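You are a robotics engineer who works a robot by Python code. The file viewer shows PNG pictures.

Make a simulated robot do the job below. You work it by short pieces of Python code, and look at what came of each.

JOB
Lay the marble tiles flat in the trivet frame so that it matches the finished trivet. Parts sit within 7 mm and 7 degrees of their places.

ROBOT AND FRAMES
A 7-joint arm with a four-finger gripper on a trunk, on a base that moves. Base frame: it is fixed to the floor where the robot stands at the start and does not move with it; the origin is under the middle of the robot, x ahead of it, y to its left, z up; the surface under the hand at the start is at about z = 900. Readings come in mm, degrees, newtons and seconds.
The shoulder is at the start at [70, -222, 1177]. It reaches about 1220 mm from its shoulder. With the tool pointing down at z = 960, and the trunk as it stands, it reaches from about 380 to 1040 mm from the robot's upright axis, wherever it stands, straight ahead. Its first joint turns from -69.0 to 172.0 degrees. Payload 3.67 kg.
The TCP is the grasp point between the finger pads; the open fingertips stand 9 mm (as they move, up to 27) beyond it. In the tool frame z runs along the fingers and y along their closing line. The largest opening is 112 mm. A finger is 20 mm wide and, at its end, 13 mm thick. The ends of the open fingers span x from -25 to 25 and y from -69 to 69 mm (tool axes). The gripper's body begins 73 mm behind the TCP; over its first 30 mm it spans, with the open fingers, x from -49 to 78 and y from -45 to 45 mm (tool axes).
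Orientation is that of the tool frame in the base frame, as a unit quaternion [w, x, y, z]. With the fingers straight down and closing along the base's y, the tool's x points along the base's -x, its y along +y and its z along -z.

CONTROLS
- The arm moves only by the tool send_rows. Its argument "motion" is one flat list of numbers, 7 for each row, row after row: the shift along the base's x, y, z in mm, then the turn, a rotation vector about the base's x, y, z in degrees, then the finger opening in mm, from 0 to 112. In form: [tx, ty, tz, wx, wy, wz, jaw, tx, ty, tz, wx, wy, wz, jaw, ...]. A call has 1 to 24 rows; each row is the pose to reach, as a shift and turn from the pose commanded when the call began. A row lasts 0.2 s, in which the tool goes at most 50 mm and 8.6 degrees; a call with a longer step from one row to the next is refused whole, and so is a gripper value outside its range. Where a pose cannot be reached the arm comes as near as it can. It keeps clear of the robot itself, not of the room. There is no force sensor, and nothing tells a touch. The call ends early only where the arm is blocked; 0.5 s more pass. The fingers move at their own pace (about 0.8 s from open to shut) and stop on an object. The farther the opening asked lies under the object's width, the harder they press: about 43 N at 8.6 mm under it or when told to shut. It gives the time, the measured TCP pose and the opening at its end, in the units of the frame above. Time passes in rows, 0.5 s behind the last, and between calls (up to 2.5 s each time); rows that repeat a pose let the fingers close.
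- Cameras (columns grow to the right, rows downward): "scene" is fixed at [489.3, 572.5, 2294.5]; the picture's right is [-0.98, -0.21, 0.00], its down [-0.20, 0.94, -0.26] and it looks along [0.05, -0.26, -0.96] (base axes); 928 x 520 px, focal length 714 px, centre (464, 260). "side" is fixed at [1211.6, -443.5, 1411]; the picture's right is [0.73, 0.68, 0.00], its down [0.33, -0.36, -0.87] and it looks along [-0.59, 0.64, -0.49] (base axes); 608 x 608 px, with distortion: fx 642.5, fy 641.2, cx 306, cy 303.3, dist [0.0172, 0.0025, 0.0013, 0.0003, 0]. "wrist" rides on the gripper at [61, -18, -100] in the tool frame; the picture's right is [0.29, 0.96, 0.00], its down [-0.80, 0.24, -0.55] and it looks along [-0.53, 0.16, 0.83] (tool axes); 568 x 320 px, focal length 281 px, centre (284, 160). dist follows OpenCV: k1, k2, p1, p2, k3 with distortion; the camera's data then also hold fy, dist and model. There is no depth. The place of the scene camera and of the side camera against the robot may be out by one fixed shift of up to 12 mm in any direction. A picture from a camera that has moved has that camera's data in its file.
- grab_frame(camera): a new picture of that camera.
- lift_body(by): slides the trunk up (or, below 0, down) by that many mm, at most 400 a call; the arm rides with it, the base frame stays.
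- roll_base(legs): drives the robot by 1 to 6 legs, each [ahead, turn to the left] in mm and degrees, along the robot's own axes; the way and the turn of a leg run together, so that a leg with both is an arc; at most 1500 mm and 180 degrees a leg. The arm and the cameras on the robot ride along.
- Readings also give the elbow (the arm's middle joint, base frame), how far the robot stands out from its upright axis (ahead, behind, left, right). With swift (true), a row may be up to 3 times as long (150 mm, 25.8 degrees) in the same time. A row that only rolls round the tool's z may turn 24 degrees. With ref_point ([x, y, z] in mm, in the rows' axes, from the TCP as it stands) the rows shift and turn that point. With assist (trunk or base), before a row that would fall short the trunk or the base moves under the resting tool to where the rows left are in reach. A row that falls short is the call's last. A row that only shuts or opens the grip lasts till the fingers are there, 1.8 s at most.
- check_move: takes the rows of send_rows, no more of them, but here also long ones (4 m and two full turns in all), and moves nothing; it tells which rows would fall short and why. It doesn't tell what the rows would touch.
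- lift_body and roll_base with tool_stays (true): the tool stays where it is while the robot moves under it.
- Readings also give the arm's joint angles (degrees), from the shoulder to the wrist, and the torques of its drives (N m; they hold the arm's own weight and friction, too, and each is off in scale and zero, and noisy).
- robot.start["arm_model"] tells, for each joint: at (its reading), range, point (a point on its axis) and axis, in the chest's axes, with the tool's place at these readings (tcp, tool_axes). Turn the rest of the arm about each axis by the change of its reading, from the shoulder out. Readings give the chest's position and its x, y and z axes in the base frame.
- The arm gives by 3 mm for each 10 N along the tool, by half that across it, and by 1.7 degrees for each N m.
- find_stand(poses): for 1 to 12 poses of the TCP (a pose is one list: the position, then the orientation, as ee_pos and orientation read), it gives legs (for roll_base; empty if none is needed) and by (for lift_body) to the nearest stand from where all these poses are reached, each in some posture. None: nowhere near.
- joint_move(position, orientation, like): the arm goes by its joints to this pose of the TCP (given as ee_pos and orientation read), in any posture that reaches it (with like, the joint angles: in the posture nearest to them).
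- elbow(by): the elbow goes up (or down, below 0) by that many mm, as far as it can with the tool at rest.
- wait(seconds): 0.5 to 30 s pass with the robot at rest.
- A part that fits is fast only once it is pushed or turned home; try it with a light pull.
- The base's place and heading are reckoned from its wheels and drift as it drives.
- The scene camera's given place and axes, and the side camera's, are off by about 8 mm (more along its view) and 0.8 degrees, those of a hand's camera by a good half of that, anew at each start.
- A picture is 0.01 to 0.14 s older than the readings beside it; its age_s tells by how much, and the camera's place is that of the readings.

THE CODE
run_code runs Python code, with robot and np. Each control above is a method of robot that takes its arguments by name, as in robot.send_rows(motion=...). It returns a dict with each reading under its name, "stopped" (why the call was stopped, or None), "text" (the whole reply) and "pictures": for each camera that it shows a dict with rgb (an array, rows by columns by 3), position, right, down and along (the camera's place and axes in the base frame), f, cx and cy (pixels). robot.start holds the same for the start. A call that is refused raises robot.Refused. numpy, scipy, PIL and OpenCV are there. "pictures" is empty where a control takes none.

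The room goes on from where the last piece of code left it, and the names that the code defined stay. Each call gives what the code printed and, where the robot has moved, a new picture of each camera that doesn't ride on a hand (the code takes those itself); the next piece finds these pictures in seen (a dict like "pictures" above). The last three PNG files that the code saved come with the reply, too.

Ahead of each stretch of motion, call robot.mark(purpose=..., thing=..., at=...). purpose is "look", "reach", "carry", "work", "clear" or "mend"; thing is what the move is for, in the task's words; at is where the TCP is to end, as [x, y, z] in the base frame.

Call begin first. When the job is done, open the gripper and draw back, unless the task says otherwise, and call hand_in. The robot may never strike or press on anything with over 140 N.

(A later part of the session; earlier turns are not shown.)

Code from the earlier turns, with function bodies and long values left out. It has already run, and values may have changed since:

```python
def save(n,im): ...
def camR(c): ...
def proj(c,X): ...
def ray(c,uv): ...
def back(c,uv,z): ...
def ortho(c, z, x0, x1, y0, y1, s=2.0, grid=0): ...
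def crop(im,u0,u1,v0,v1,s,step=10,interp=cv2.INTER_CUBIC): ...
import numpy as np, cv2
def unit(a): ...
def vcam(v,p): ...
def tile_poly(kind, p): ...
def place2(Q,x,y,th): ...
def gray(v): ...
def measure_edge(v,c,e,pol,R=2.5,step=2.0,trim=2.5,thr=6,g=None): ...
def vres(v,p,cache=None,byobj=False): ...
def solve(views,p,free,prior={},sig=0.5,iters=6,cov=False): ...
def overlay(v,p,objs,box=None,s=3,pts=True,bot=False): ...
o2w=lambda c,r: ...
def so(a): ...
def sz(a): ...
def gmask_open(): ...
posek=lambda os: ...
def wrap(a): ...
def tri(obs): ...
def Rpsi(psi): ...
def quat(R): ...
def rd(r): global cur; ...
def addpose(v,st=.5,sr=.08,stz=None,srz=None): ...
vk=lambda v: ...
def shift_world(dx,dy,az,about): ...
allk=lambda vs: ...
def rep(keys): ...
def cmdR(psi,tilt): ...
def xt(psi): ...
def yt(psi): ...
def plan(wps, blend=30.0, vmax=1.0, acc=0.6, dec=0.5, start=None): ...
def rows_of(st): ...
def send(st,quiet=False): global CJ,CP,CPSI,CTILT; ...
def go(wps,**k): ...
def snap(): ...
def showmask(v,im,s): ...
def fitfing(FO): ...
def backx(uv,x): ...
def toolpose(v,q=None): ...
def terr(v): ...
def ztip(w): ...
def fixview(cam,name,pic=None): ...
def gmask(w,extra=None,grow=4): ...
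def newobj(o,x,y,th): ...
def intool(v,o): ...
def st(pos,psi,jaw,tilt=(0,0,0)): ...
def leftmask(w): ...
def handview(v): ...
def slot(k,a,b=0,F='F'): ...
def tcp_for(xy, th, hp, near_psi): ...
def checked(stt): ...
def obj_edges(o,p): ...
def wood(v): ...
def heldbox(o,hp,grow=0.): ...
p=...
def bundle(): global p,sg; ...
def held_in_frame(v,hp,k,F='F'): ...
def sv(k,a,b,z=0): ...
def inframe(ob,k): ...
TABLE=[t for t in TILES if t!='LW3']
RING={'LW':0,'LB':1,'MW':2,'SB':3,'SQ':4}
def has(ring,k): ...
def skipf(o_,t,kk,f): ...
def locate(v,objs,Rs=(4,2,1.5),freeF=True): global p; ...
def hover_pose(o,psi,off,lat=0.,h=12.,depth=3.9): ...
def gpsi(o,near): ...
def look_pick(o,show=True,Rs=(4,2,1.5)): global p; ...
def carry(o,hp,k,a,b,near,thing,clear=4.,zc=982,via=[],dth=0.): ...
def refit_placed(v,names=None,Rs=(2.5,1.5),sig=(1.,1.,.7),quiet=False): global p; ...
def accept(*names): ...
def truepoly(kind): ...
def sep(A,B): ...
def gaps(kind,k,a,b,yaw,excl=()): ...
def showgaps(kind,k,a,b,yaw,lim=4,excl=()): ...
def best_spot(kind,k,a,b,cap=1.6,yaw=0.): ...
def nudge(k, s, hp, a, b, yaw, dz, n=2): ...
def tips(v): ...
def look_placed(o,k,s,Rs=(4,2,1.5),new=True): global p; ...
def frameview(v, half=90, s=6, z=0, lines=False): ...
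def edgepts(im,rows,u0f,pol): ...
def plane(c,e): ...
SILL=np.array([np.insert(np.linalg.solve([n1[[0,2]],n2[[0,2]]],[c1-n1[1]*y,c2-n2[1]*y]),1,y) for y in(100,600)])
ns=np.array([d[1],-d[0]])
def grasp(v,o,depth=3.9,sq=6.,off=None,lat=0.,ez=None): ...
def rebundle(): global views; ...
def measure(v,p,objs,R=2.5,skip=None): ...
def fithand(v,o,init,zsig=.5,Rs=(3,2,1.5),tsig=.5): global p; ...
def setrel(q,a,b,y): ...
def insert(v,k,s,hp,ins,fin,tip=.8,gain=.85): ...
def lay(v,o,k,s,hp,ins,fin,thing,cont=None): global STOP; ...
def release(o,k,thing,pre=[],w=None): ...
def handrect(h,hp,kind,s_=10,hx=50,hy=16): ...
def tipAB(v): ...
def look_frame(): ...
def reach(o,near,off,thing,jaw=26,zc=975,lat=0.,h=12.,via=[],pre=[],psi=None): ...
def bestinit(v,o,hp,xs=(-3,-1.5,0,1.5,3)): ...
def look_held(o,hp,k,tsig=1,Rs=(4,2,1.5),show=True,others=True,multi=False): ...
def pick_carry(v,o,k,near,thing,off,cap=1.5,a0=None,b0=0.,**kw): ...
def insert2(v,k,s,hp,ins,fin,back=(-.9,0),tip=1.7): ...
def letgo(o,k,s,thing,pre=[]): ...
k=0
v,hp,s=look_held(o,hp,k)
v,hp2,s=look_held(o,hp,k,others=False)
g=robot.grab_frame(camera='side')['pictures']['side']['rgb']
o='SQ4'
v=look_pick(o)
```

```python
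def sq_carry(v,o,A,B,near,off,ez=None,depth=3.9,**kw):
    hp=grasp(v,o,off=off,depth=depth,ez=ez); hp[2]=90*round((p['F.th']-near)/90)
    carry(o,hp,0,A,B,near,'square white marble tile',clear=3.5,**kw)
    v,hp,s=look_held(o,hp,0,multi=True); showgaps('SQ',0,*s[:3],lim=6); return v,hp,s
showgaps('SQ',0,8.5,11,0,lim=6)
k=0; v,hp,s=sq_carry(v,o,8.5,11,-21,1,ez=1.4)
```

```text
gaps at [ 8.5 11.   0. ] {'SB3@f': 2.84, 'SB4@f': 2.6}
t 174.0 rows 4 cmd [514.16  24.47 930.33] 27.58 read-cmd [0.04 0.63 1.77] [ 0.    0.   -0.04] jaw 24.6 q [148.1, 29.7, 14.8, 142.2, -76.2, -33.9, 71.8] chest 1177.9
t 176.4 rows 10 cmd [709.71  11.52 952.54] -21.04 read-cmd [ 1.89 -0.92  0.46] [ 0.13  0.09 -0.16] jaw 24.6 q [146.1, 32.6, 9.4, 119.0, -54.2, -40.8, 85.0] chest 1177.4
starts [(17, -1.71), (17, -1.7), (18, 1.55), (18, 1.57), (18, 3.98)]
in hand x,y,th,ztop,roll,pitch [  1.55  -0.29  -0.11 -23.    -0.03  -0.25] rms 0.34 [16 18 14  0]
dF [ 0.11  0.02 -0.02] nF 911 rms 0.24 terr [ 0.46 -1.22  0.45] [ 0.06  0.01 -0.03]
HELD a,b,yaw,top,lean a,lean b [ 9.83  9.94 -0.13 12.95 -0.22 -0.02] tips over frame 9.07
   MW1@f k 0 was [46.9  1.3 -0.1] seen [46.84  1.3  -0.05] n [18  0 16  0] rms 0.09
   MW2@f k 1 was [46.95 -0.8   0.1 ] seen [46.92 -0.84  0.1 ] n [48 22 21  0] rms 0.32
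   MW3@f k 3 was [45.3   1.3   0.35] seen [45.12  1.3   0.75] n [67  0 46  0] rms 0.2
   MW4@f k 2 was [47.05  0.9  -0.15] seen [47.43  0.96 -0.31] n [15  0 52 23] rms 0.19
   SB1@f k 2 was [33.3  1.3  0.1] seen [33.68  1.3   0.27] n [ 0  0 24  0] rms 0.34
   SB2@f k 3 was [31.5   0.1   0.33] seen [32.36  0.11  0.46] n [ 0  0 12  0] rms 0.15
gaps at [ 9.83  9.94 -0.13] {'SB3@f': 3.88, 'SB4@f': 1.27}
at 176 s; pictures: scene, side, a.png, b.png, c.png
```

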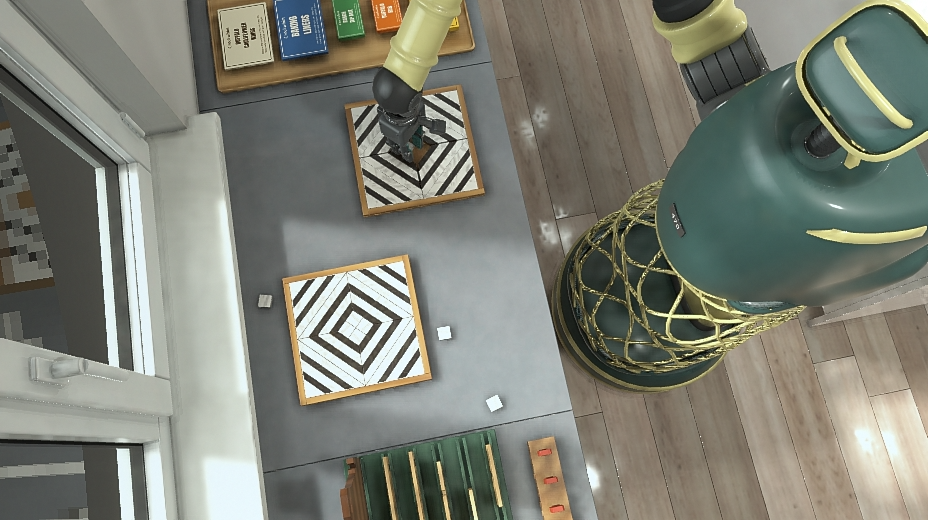

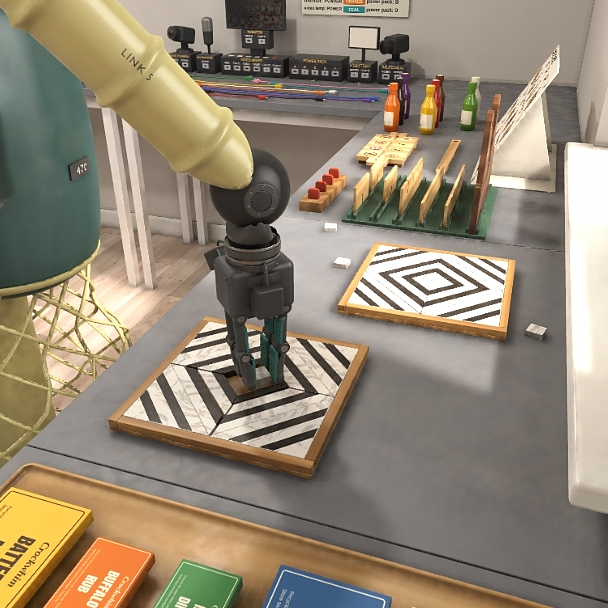

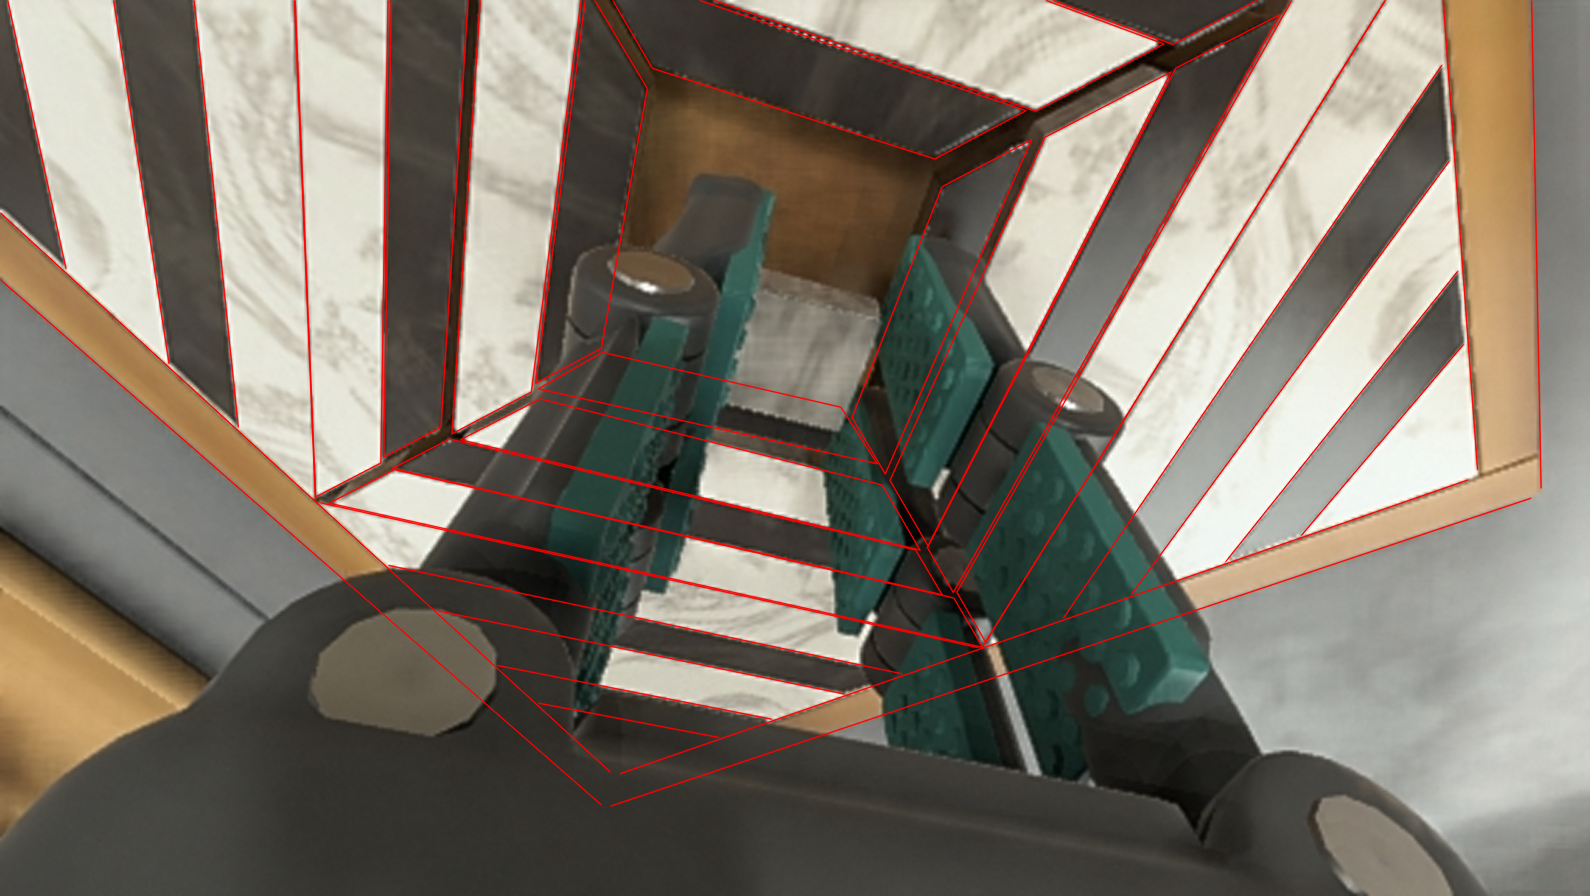

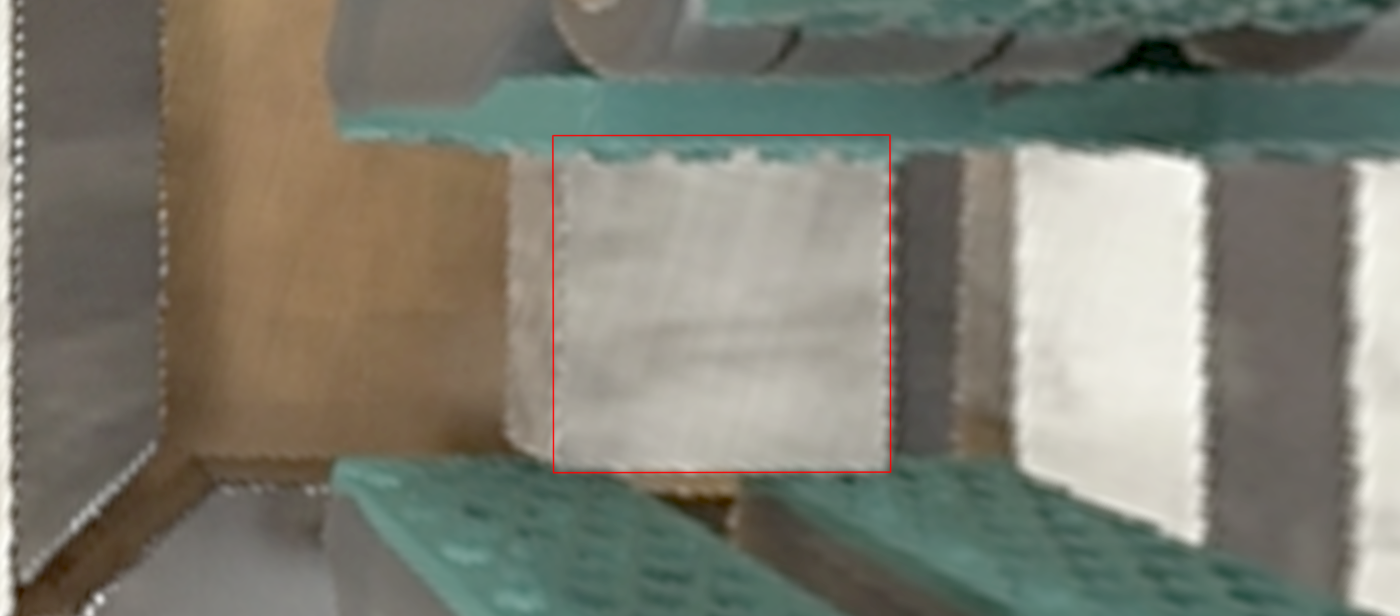

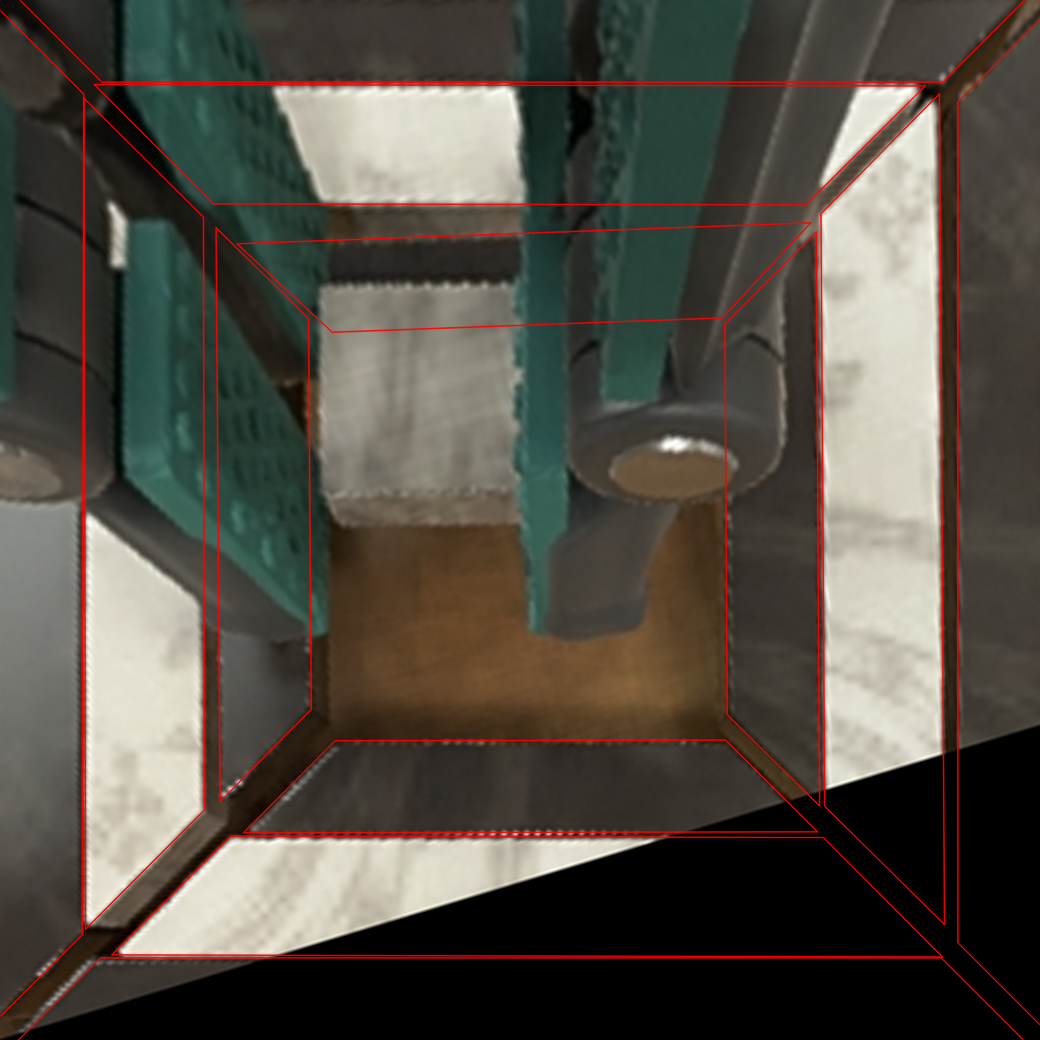

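```python
hp[0]=1.8; s=held_in_frame(v,hp,0); print(s)
send(insert2(v,0,s,hp,(9.0,10.6,0),(15.0,14.9,0),back=(-.9,-1.1),tip=1.4))
v,hp2,s=look_held(o,hp,0); print(cur['joint torques'])
```

```text
[10.08  9.94 -0.13 12.95 -0.22 -0.02]
t 178.2 rows 8 cmd [714.84  13.67 945.07] -20.91 read-cmd [1.66 0.03 0.13] [ 0.13  0.09 -0.18] jaw 24.6 q [145.0, 32.0, 9.5, 118.3, -54.2, -40.1, 85.0] chest 1177.4
in hand x,y,th,ztop,roll,pitch [  1.58  -0.27  -0.11 -23.01  -0.03  -0.15] rms 0.33 [16 18 16  0]
dF [ 0.02 -0.13 -0.02] nF 870 rms 0.27 terr [-0.65  0.58  0.41] [ 0.05 -0.04 -0.11]
HELD a,b,yaw,top,lean a,lean b [12.22 15.11 -0.08  5.43 -0.17 -0.04] tips over frame 1.56
   MW1@f k 0 was [46.9  1.3 -0.1] seen [46.87  1.3  -0.03] n [19  0 16  0] rms 0.09
   MW2@f k 1 was [46.95 -0.8   0.1 ] seen [46.89 -0.92  0.12] n [50 24 23  0] rms 0.35
   MW3@f k 3 was [45.3   1.3   0.35] seen [45.18  1.3   0.74] n [75  0 57  0] rms 0.22
   MW4@f k 2 was [47.05  0.9  -0.15] seen [47.44  0.86 -0.15] n [ 3  0 43 25] rms 0.19
   SB1@f k 2 was [33.3  1.3  0.1] seen [33.64  1.3   0.38] n [ 0  0 34  0] rms 0.39
   SB3@f k 1 was [32.  -0.7  0.4] seen [32.81 -0.69  0.38] n [ 0  0 23  0] rms 0.11
   SB2@f k 3 was [31.5   0.1   0.33] seen [31.43  0.1   0.35] n [ 0  0 17  0] rms 0.16
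[34.94, -17.48, 4.65, -7.91, 0.97, -0.03, 0.18]
at 178 s; pictures: scene, side, a.png, b.png, c.png
```

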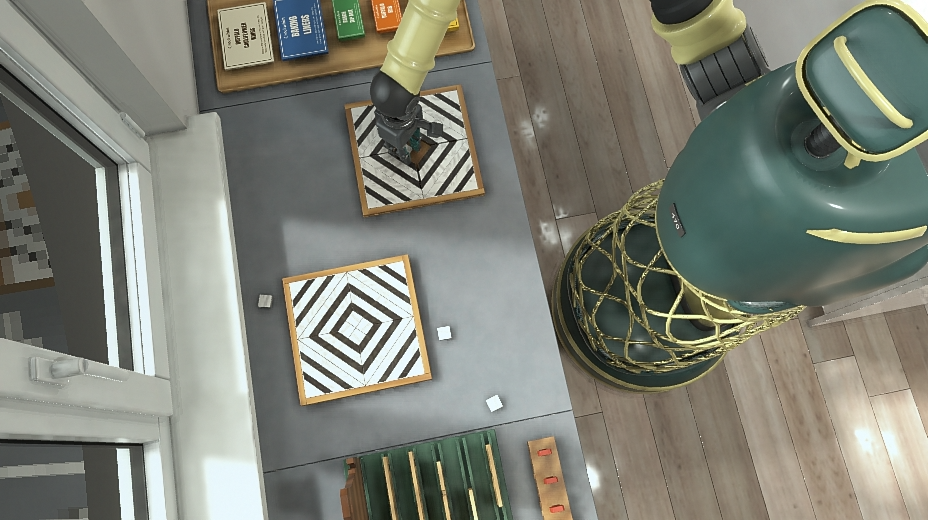

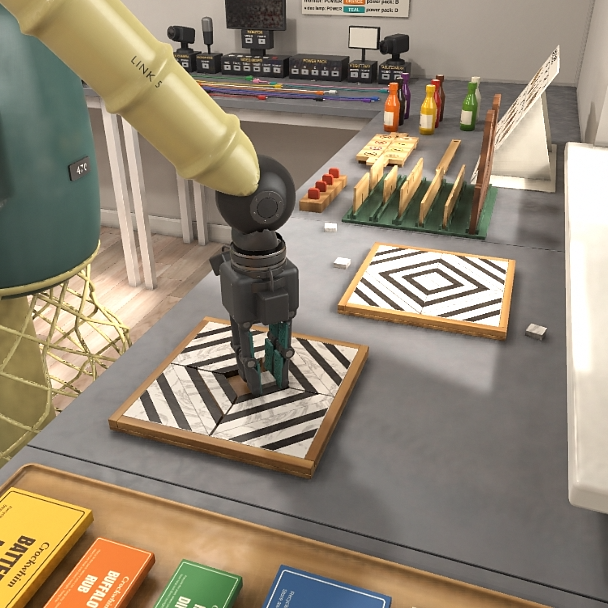

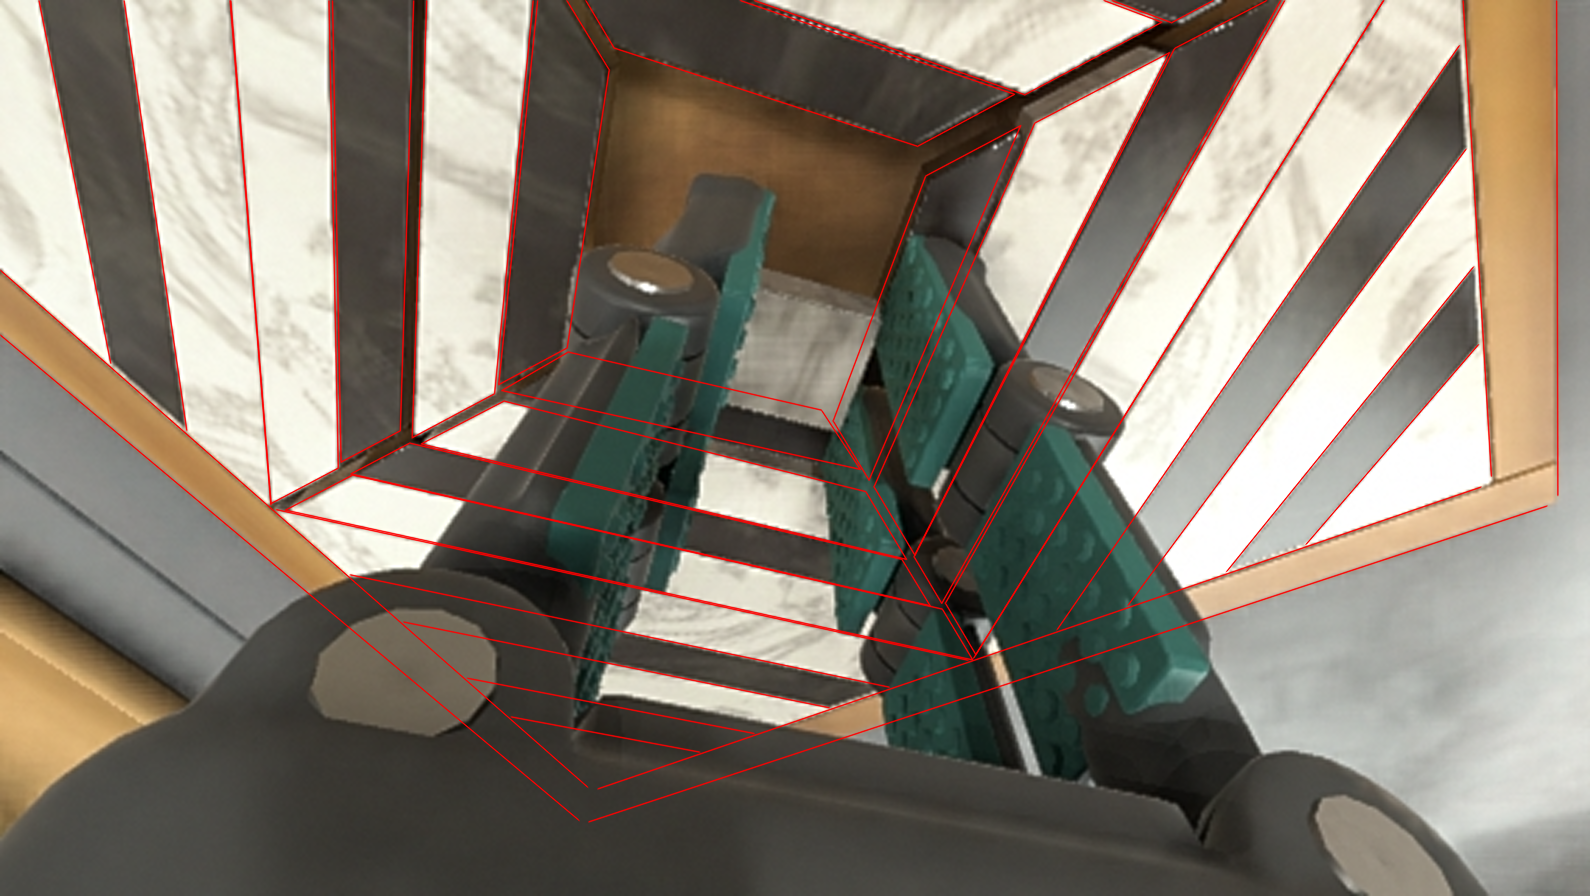

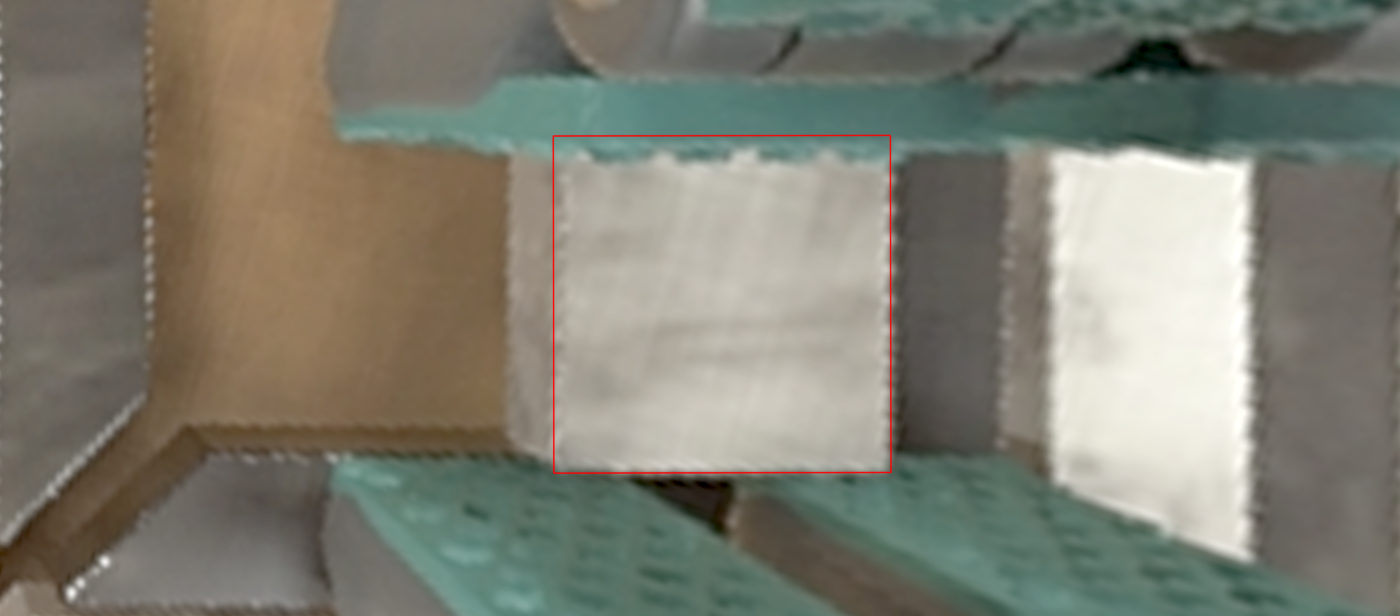

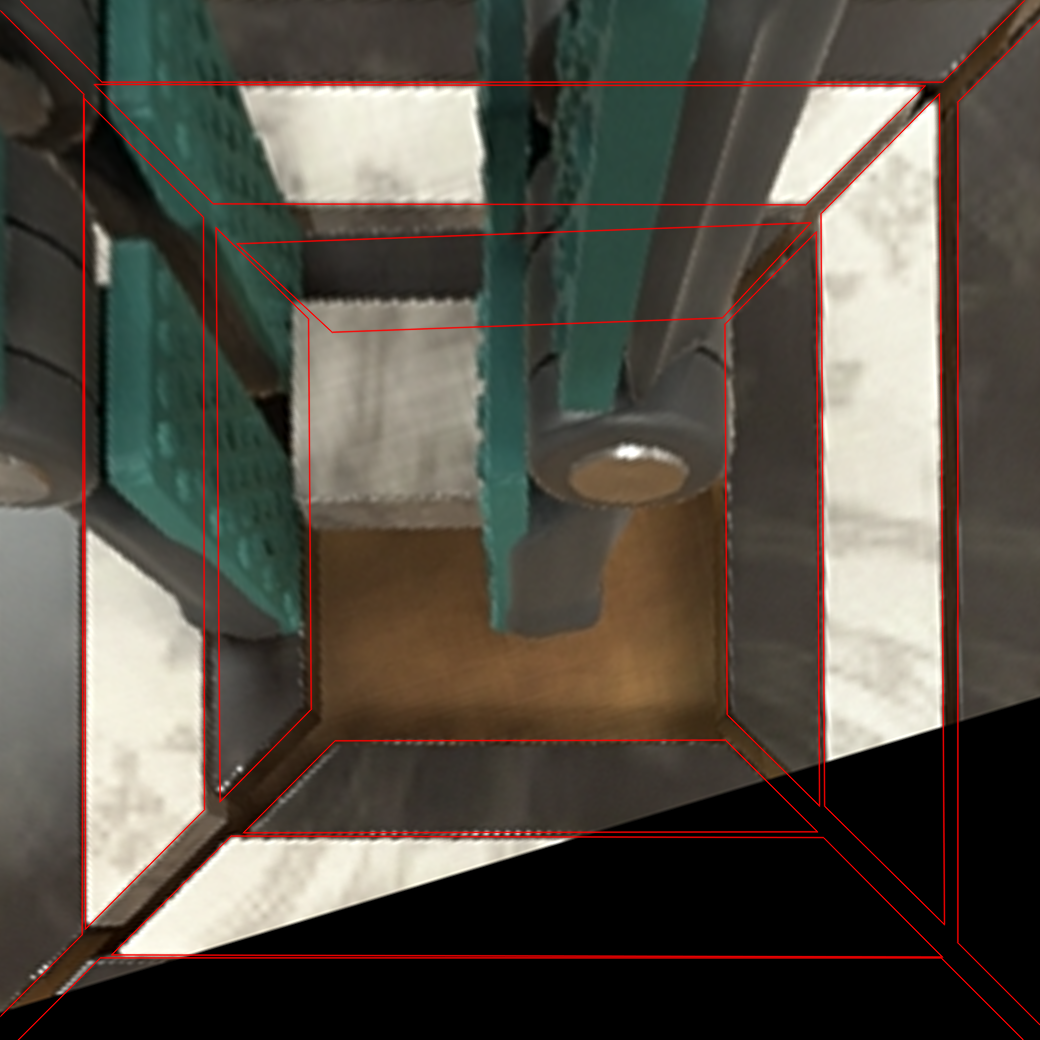

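```python
setrel('SB3@f',32.9,-.7,.3)
hp2[0]=1.8; s=held_in_frame(v,hp2,0)
send(nudge(0,s,hp2,14.8,14.4,0,0,n=1))
v,hp2,s=look_held(o,hp,0)
```

```text
t 178.7 rows 1 cmd [716.79  12.16 945.07] -20.83 read-cmd [ 0.31 -0.06  0.43] [ 0.13  0.09 -0.26] jaw 24.6 q [145.0, 32.3, 9.4, 118.2, -54.1, -40.3, 84.6] chest 1177.4
in hand x,y,th,ztop,roll,pitch [  1.56  -0.26  -0.11 -23.    -0.02  -0.17] rms 0.35 [16 18 16  0]
dF [ 0.04  0.01 -0.01] nF 886 rms 0.27 terr [-1.21  0.2   0.43] [ 0.08  0.06 -0.19]
HELD a,b,yaw,top,lean a,lean b [14.14 13.84 -0.08  5.47 -0.08 -0.03] tips over frame 1.58
   MW1@f k 0 was [46.9  1.3 -0.1] seen [46.88  1.3  -0.03] n [18  0 16  0] rms 0.12
   MW2@f k 1 was [46.95 -0.8   0.1 ] seen [46.95 -0.89  0.14] n [53 24 25  0] rms 0.36
   MW3@f k 3 was [45.3   1.3   0.35] seen [45.12  1.3   0.71] n [74  0 55  0] rms 0.24
   MW4@f k 2 was [47.05  0.9  -0.15] seen [47.39  0.76 -0.05] n [ 0  0 37 24] rms 0.19
   SB1@f k 2 was [33.3  1.3  0.1] seen [33.62  1.3   0.22] n [ 0  0 20  0] rms 0.34
   SB3@f k 1 was [32.9 -0.7  0.3] seen [32.86 -0.7   0.33] n [ 0  0 18  0] rms 0.08
   SB2@f k 3 was [31.5   0.1   0.33] seen [31.38  0.1   0.34] n [ 0  0 12  0] rms 0.18
at 179 s; pictures: scene, side, a.png, b.png, c.png
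```

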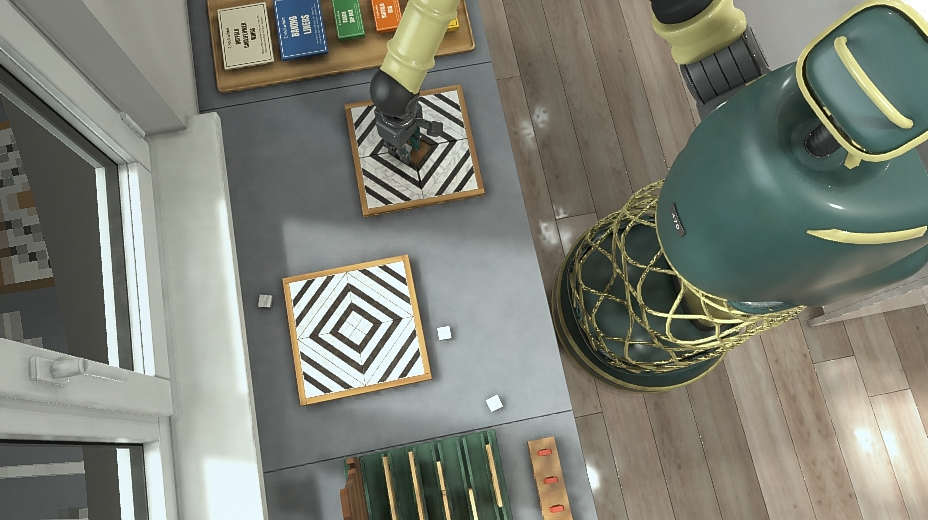

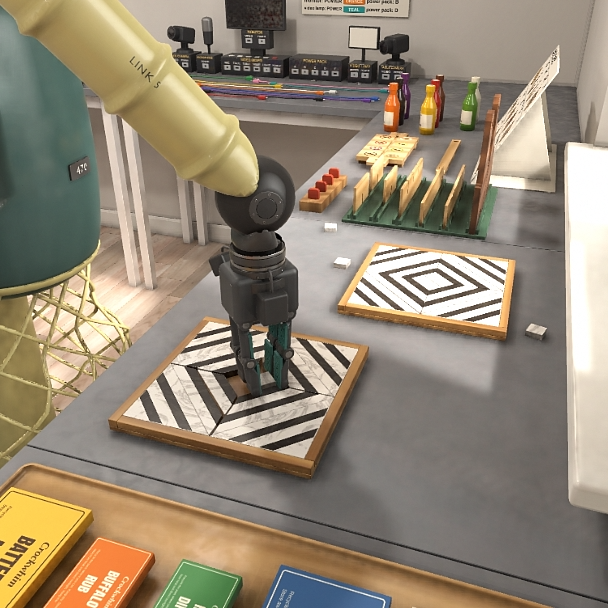

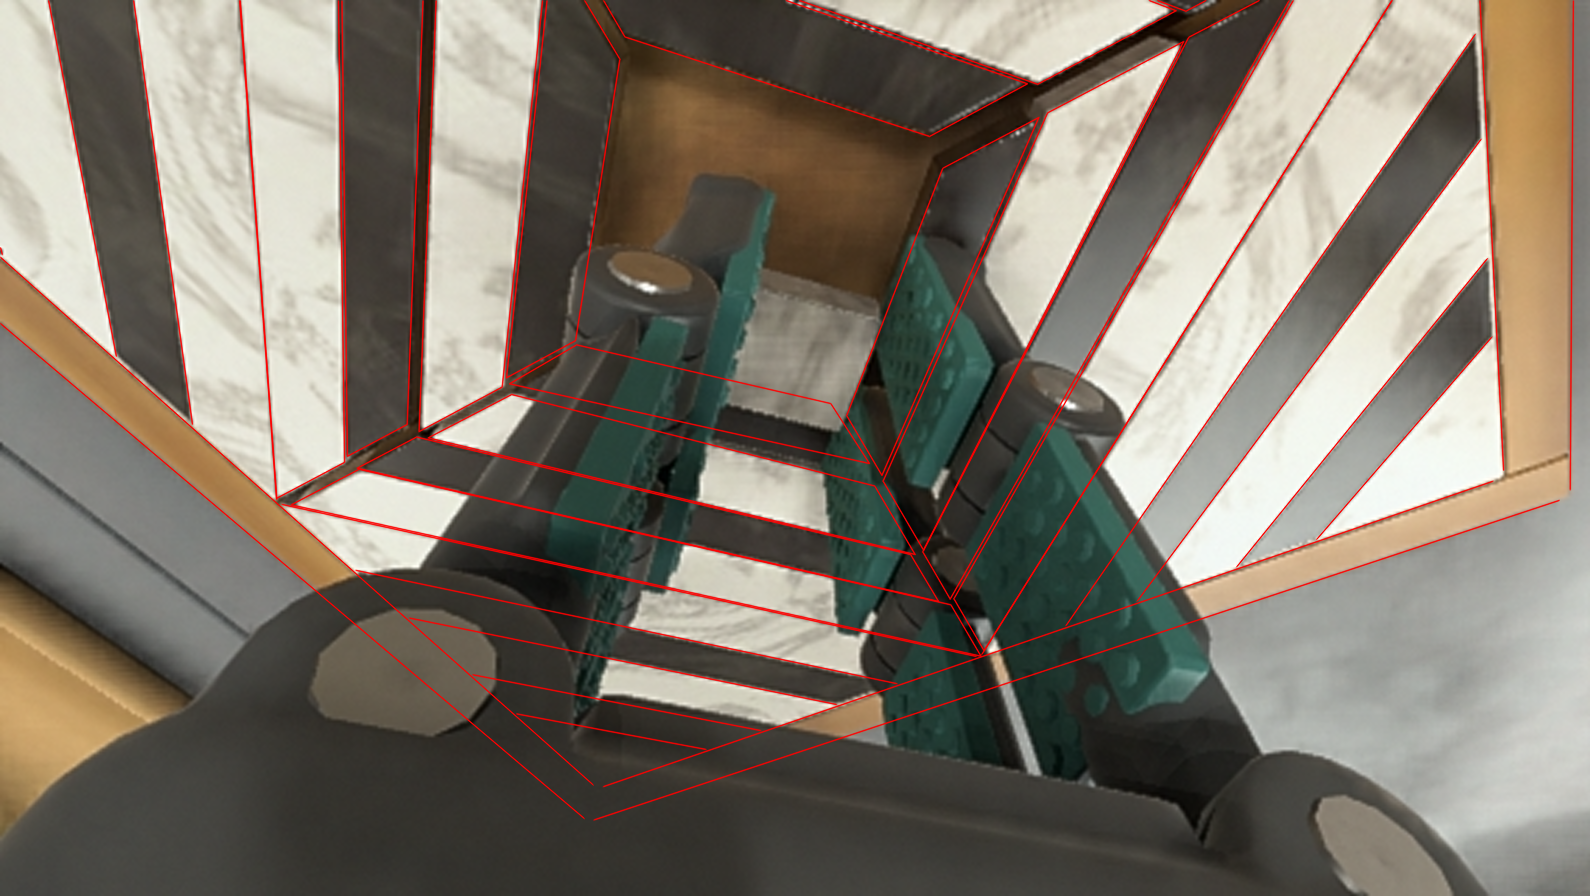

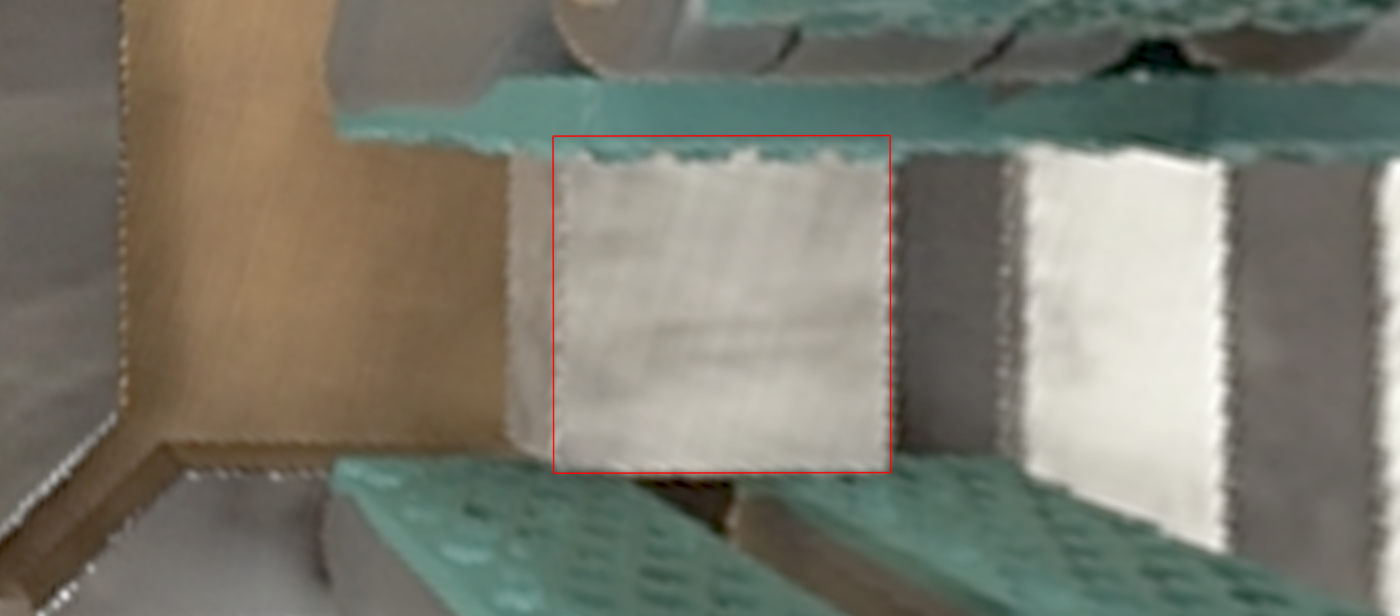

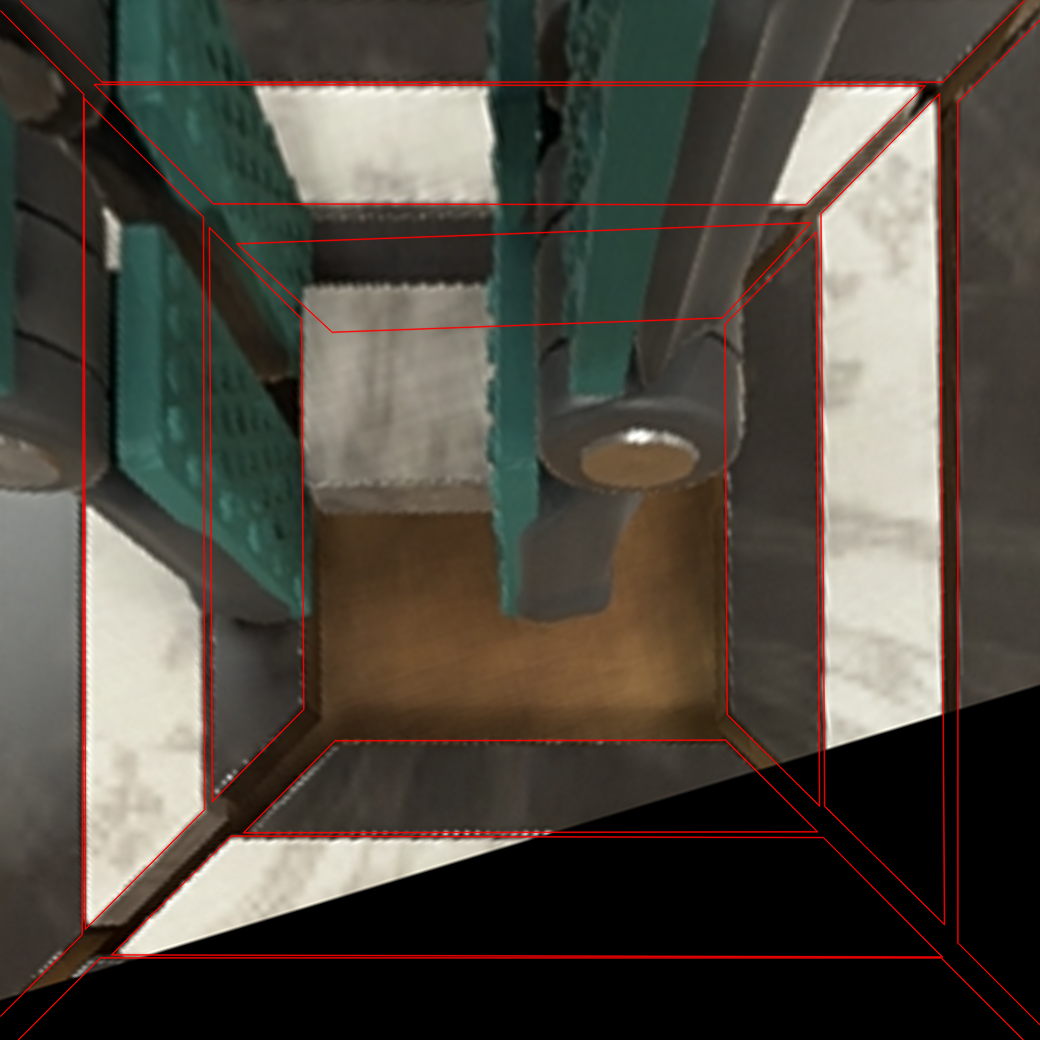

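```python
setrel('SB4@f',32.3,-.3,0); s[0]+=.2
v=letgo(o,0,s,'square white marble tile'); save('b.png',frameview(v,half=45,s=12))
```

```text
t 180.0 rows 3 cmd [716.79  12.16 957.07] -20.83 read-cmd [0.11 1.84 0.43] [ 0.13  0.09 -0.26] jaw 38.1 q [146.1, 32.7, 9.9, 118.1, -53.5, -41.7, 84.2] chest 1176.3
dF [ 0.14 -0.06 -0.02] nF 925 rms 0.25 terr [-0.52  0.9   0.32] [ 0.13  0.03 -0.18]
   SQ4@f k 0 was [14.34 13.84 -0.08] seen [13.51 13.16  0.69] n [18 17 20 18] rms 0.31
   LW3@f k 1 was [73.5  1.   0. ] seen [73.32  1.    0.09] n [73  0 61  0] rms 0.34
   LW4@f k 0 was [73.1   1.45  0.  ] seen [73.1   1.89  0.11] n [40  0 35  7] rms 0.19
   LW1@f k 3 was [73.44  0.04 -0.04] seen [73.44 -0.14  0.27] n [80 10 73  0] rms 0.21
   MW1@f k 0 was [46.9  1.3 -0.1] seen [46.87  1.3  -0.04] n [33  0 30  0] rms 0.09
   MW2@f k 1 was [46.95 -0.8   0.1 ] seen [47.08 -0.88  0.29] n [46 22 30  0] rms 0.25
   MW3@f k 3 was [45.3   1.3   0.35] seen [45.15  1.3   0.75] n [57  0 35  0] rms 0.2
   MW4@f k 2 was [47.05  0.9  -0.15] seen [47.39  0.81 -0.14] n [ 0  0 28 19] rms 0.15
   SB1@f k 2 was [33.3  1.3  0.1] seen [33.58  1.3   0.15] n [ 0  0 24  0] rms 0.33
   SB3@f k 1 was [32.9 -0.7  0.3] seen [32.79 -0.7   0.15] n [ 0  0 39  0] rms 0.24
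   SB2@f k 3 was [31.5   0.1   0.33] seen [31.39  0.1   0.36] n [ 0  0 14  0] rms 0.18
gaps at [13.51 13.16  0.69] {'SB3@f': 1.6, 'SB4@f': 0.51}
at 180 s; pictures: scene, side, a.png, c.png, b.png
```

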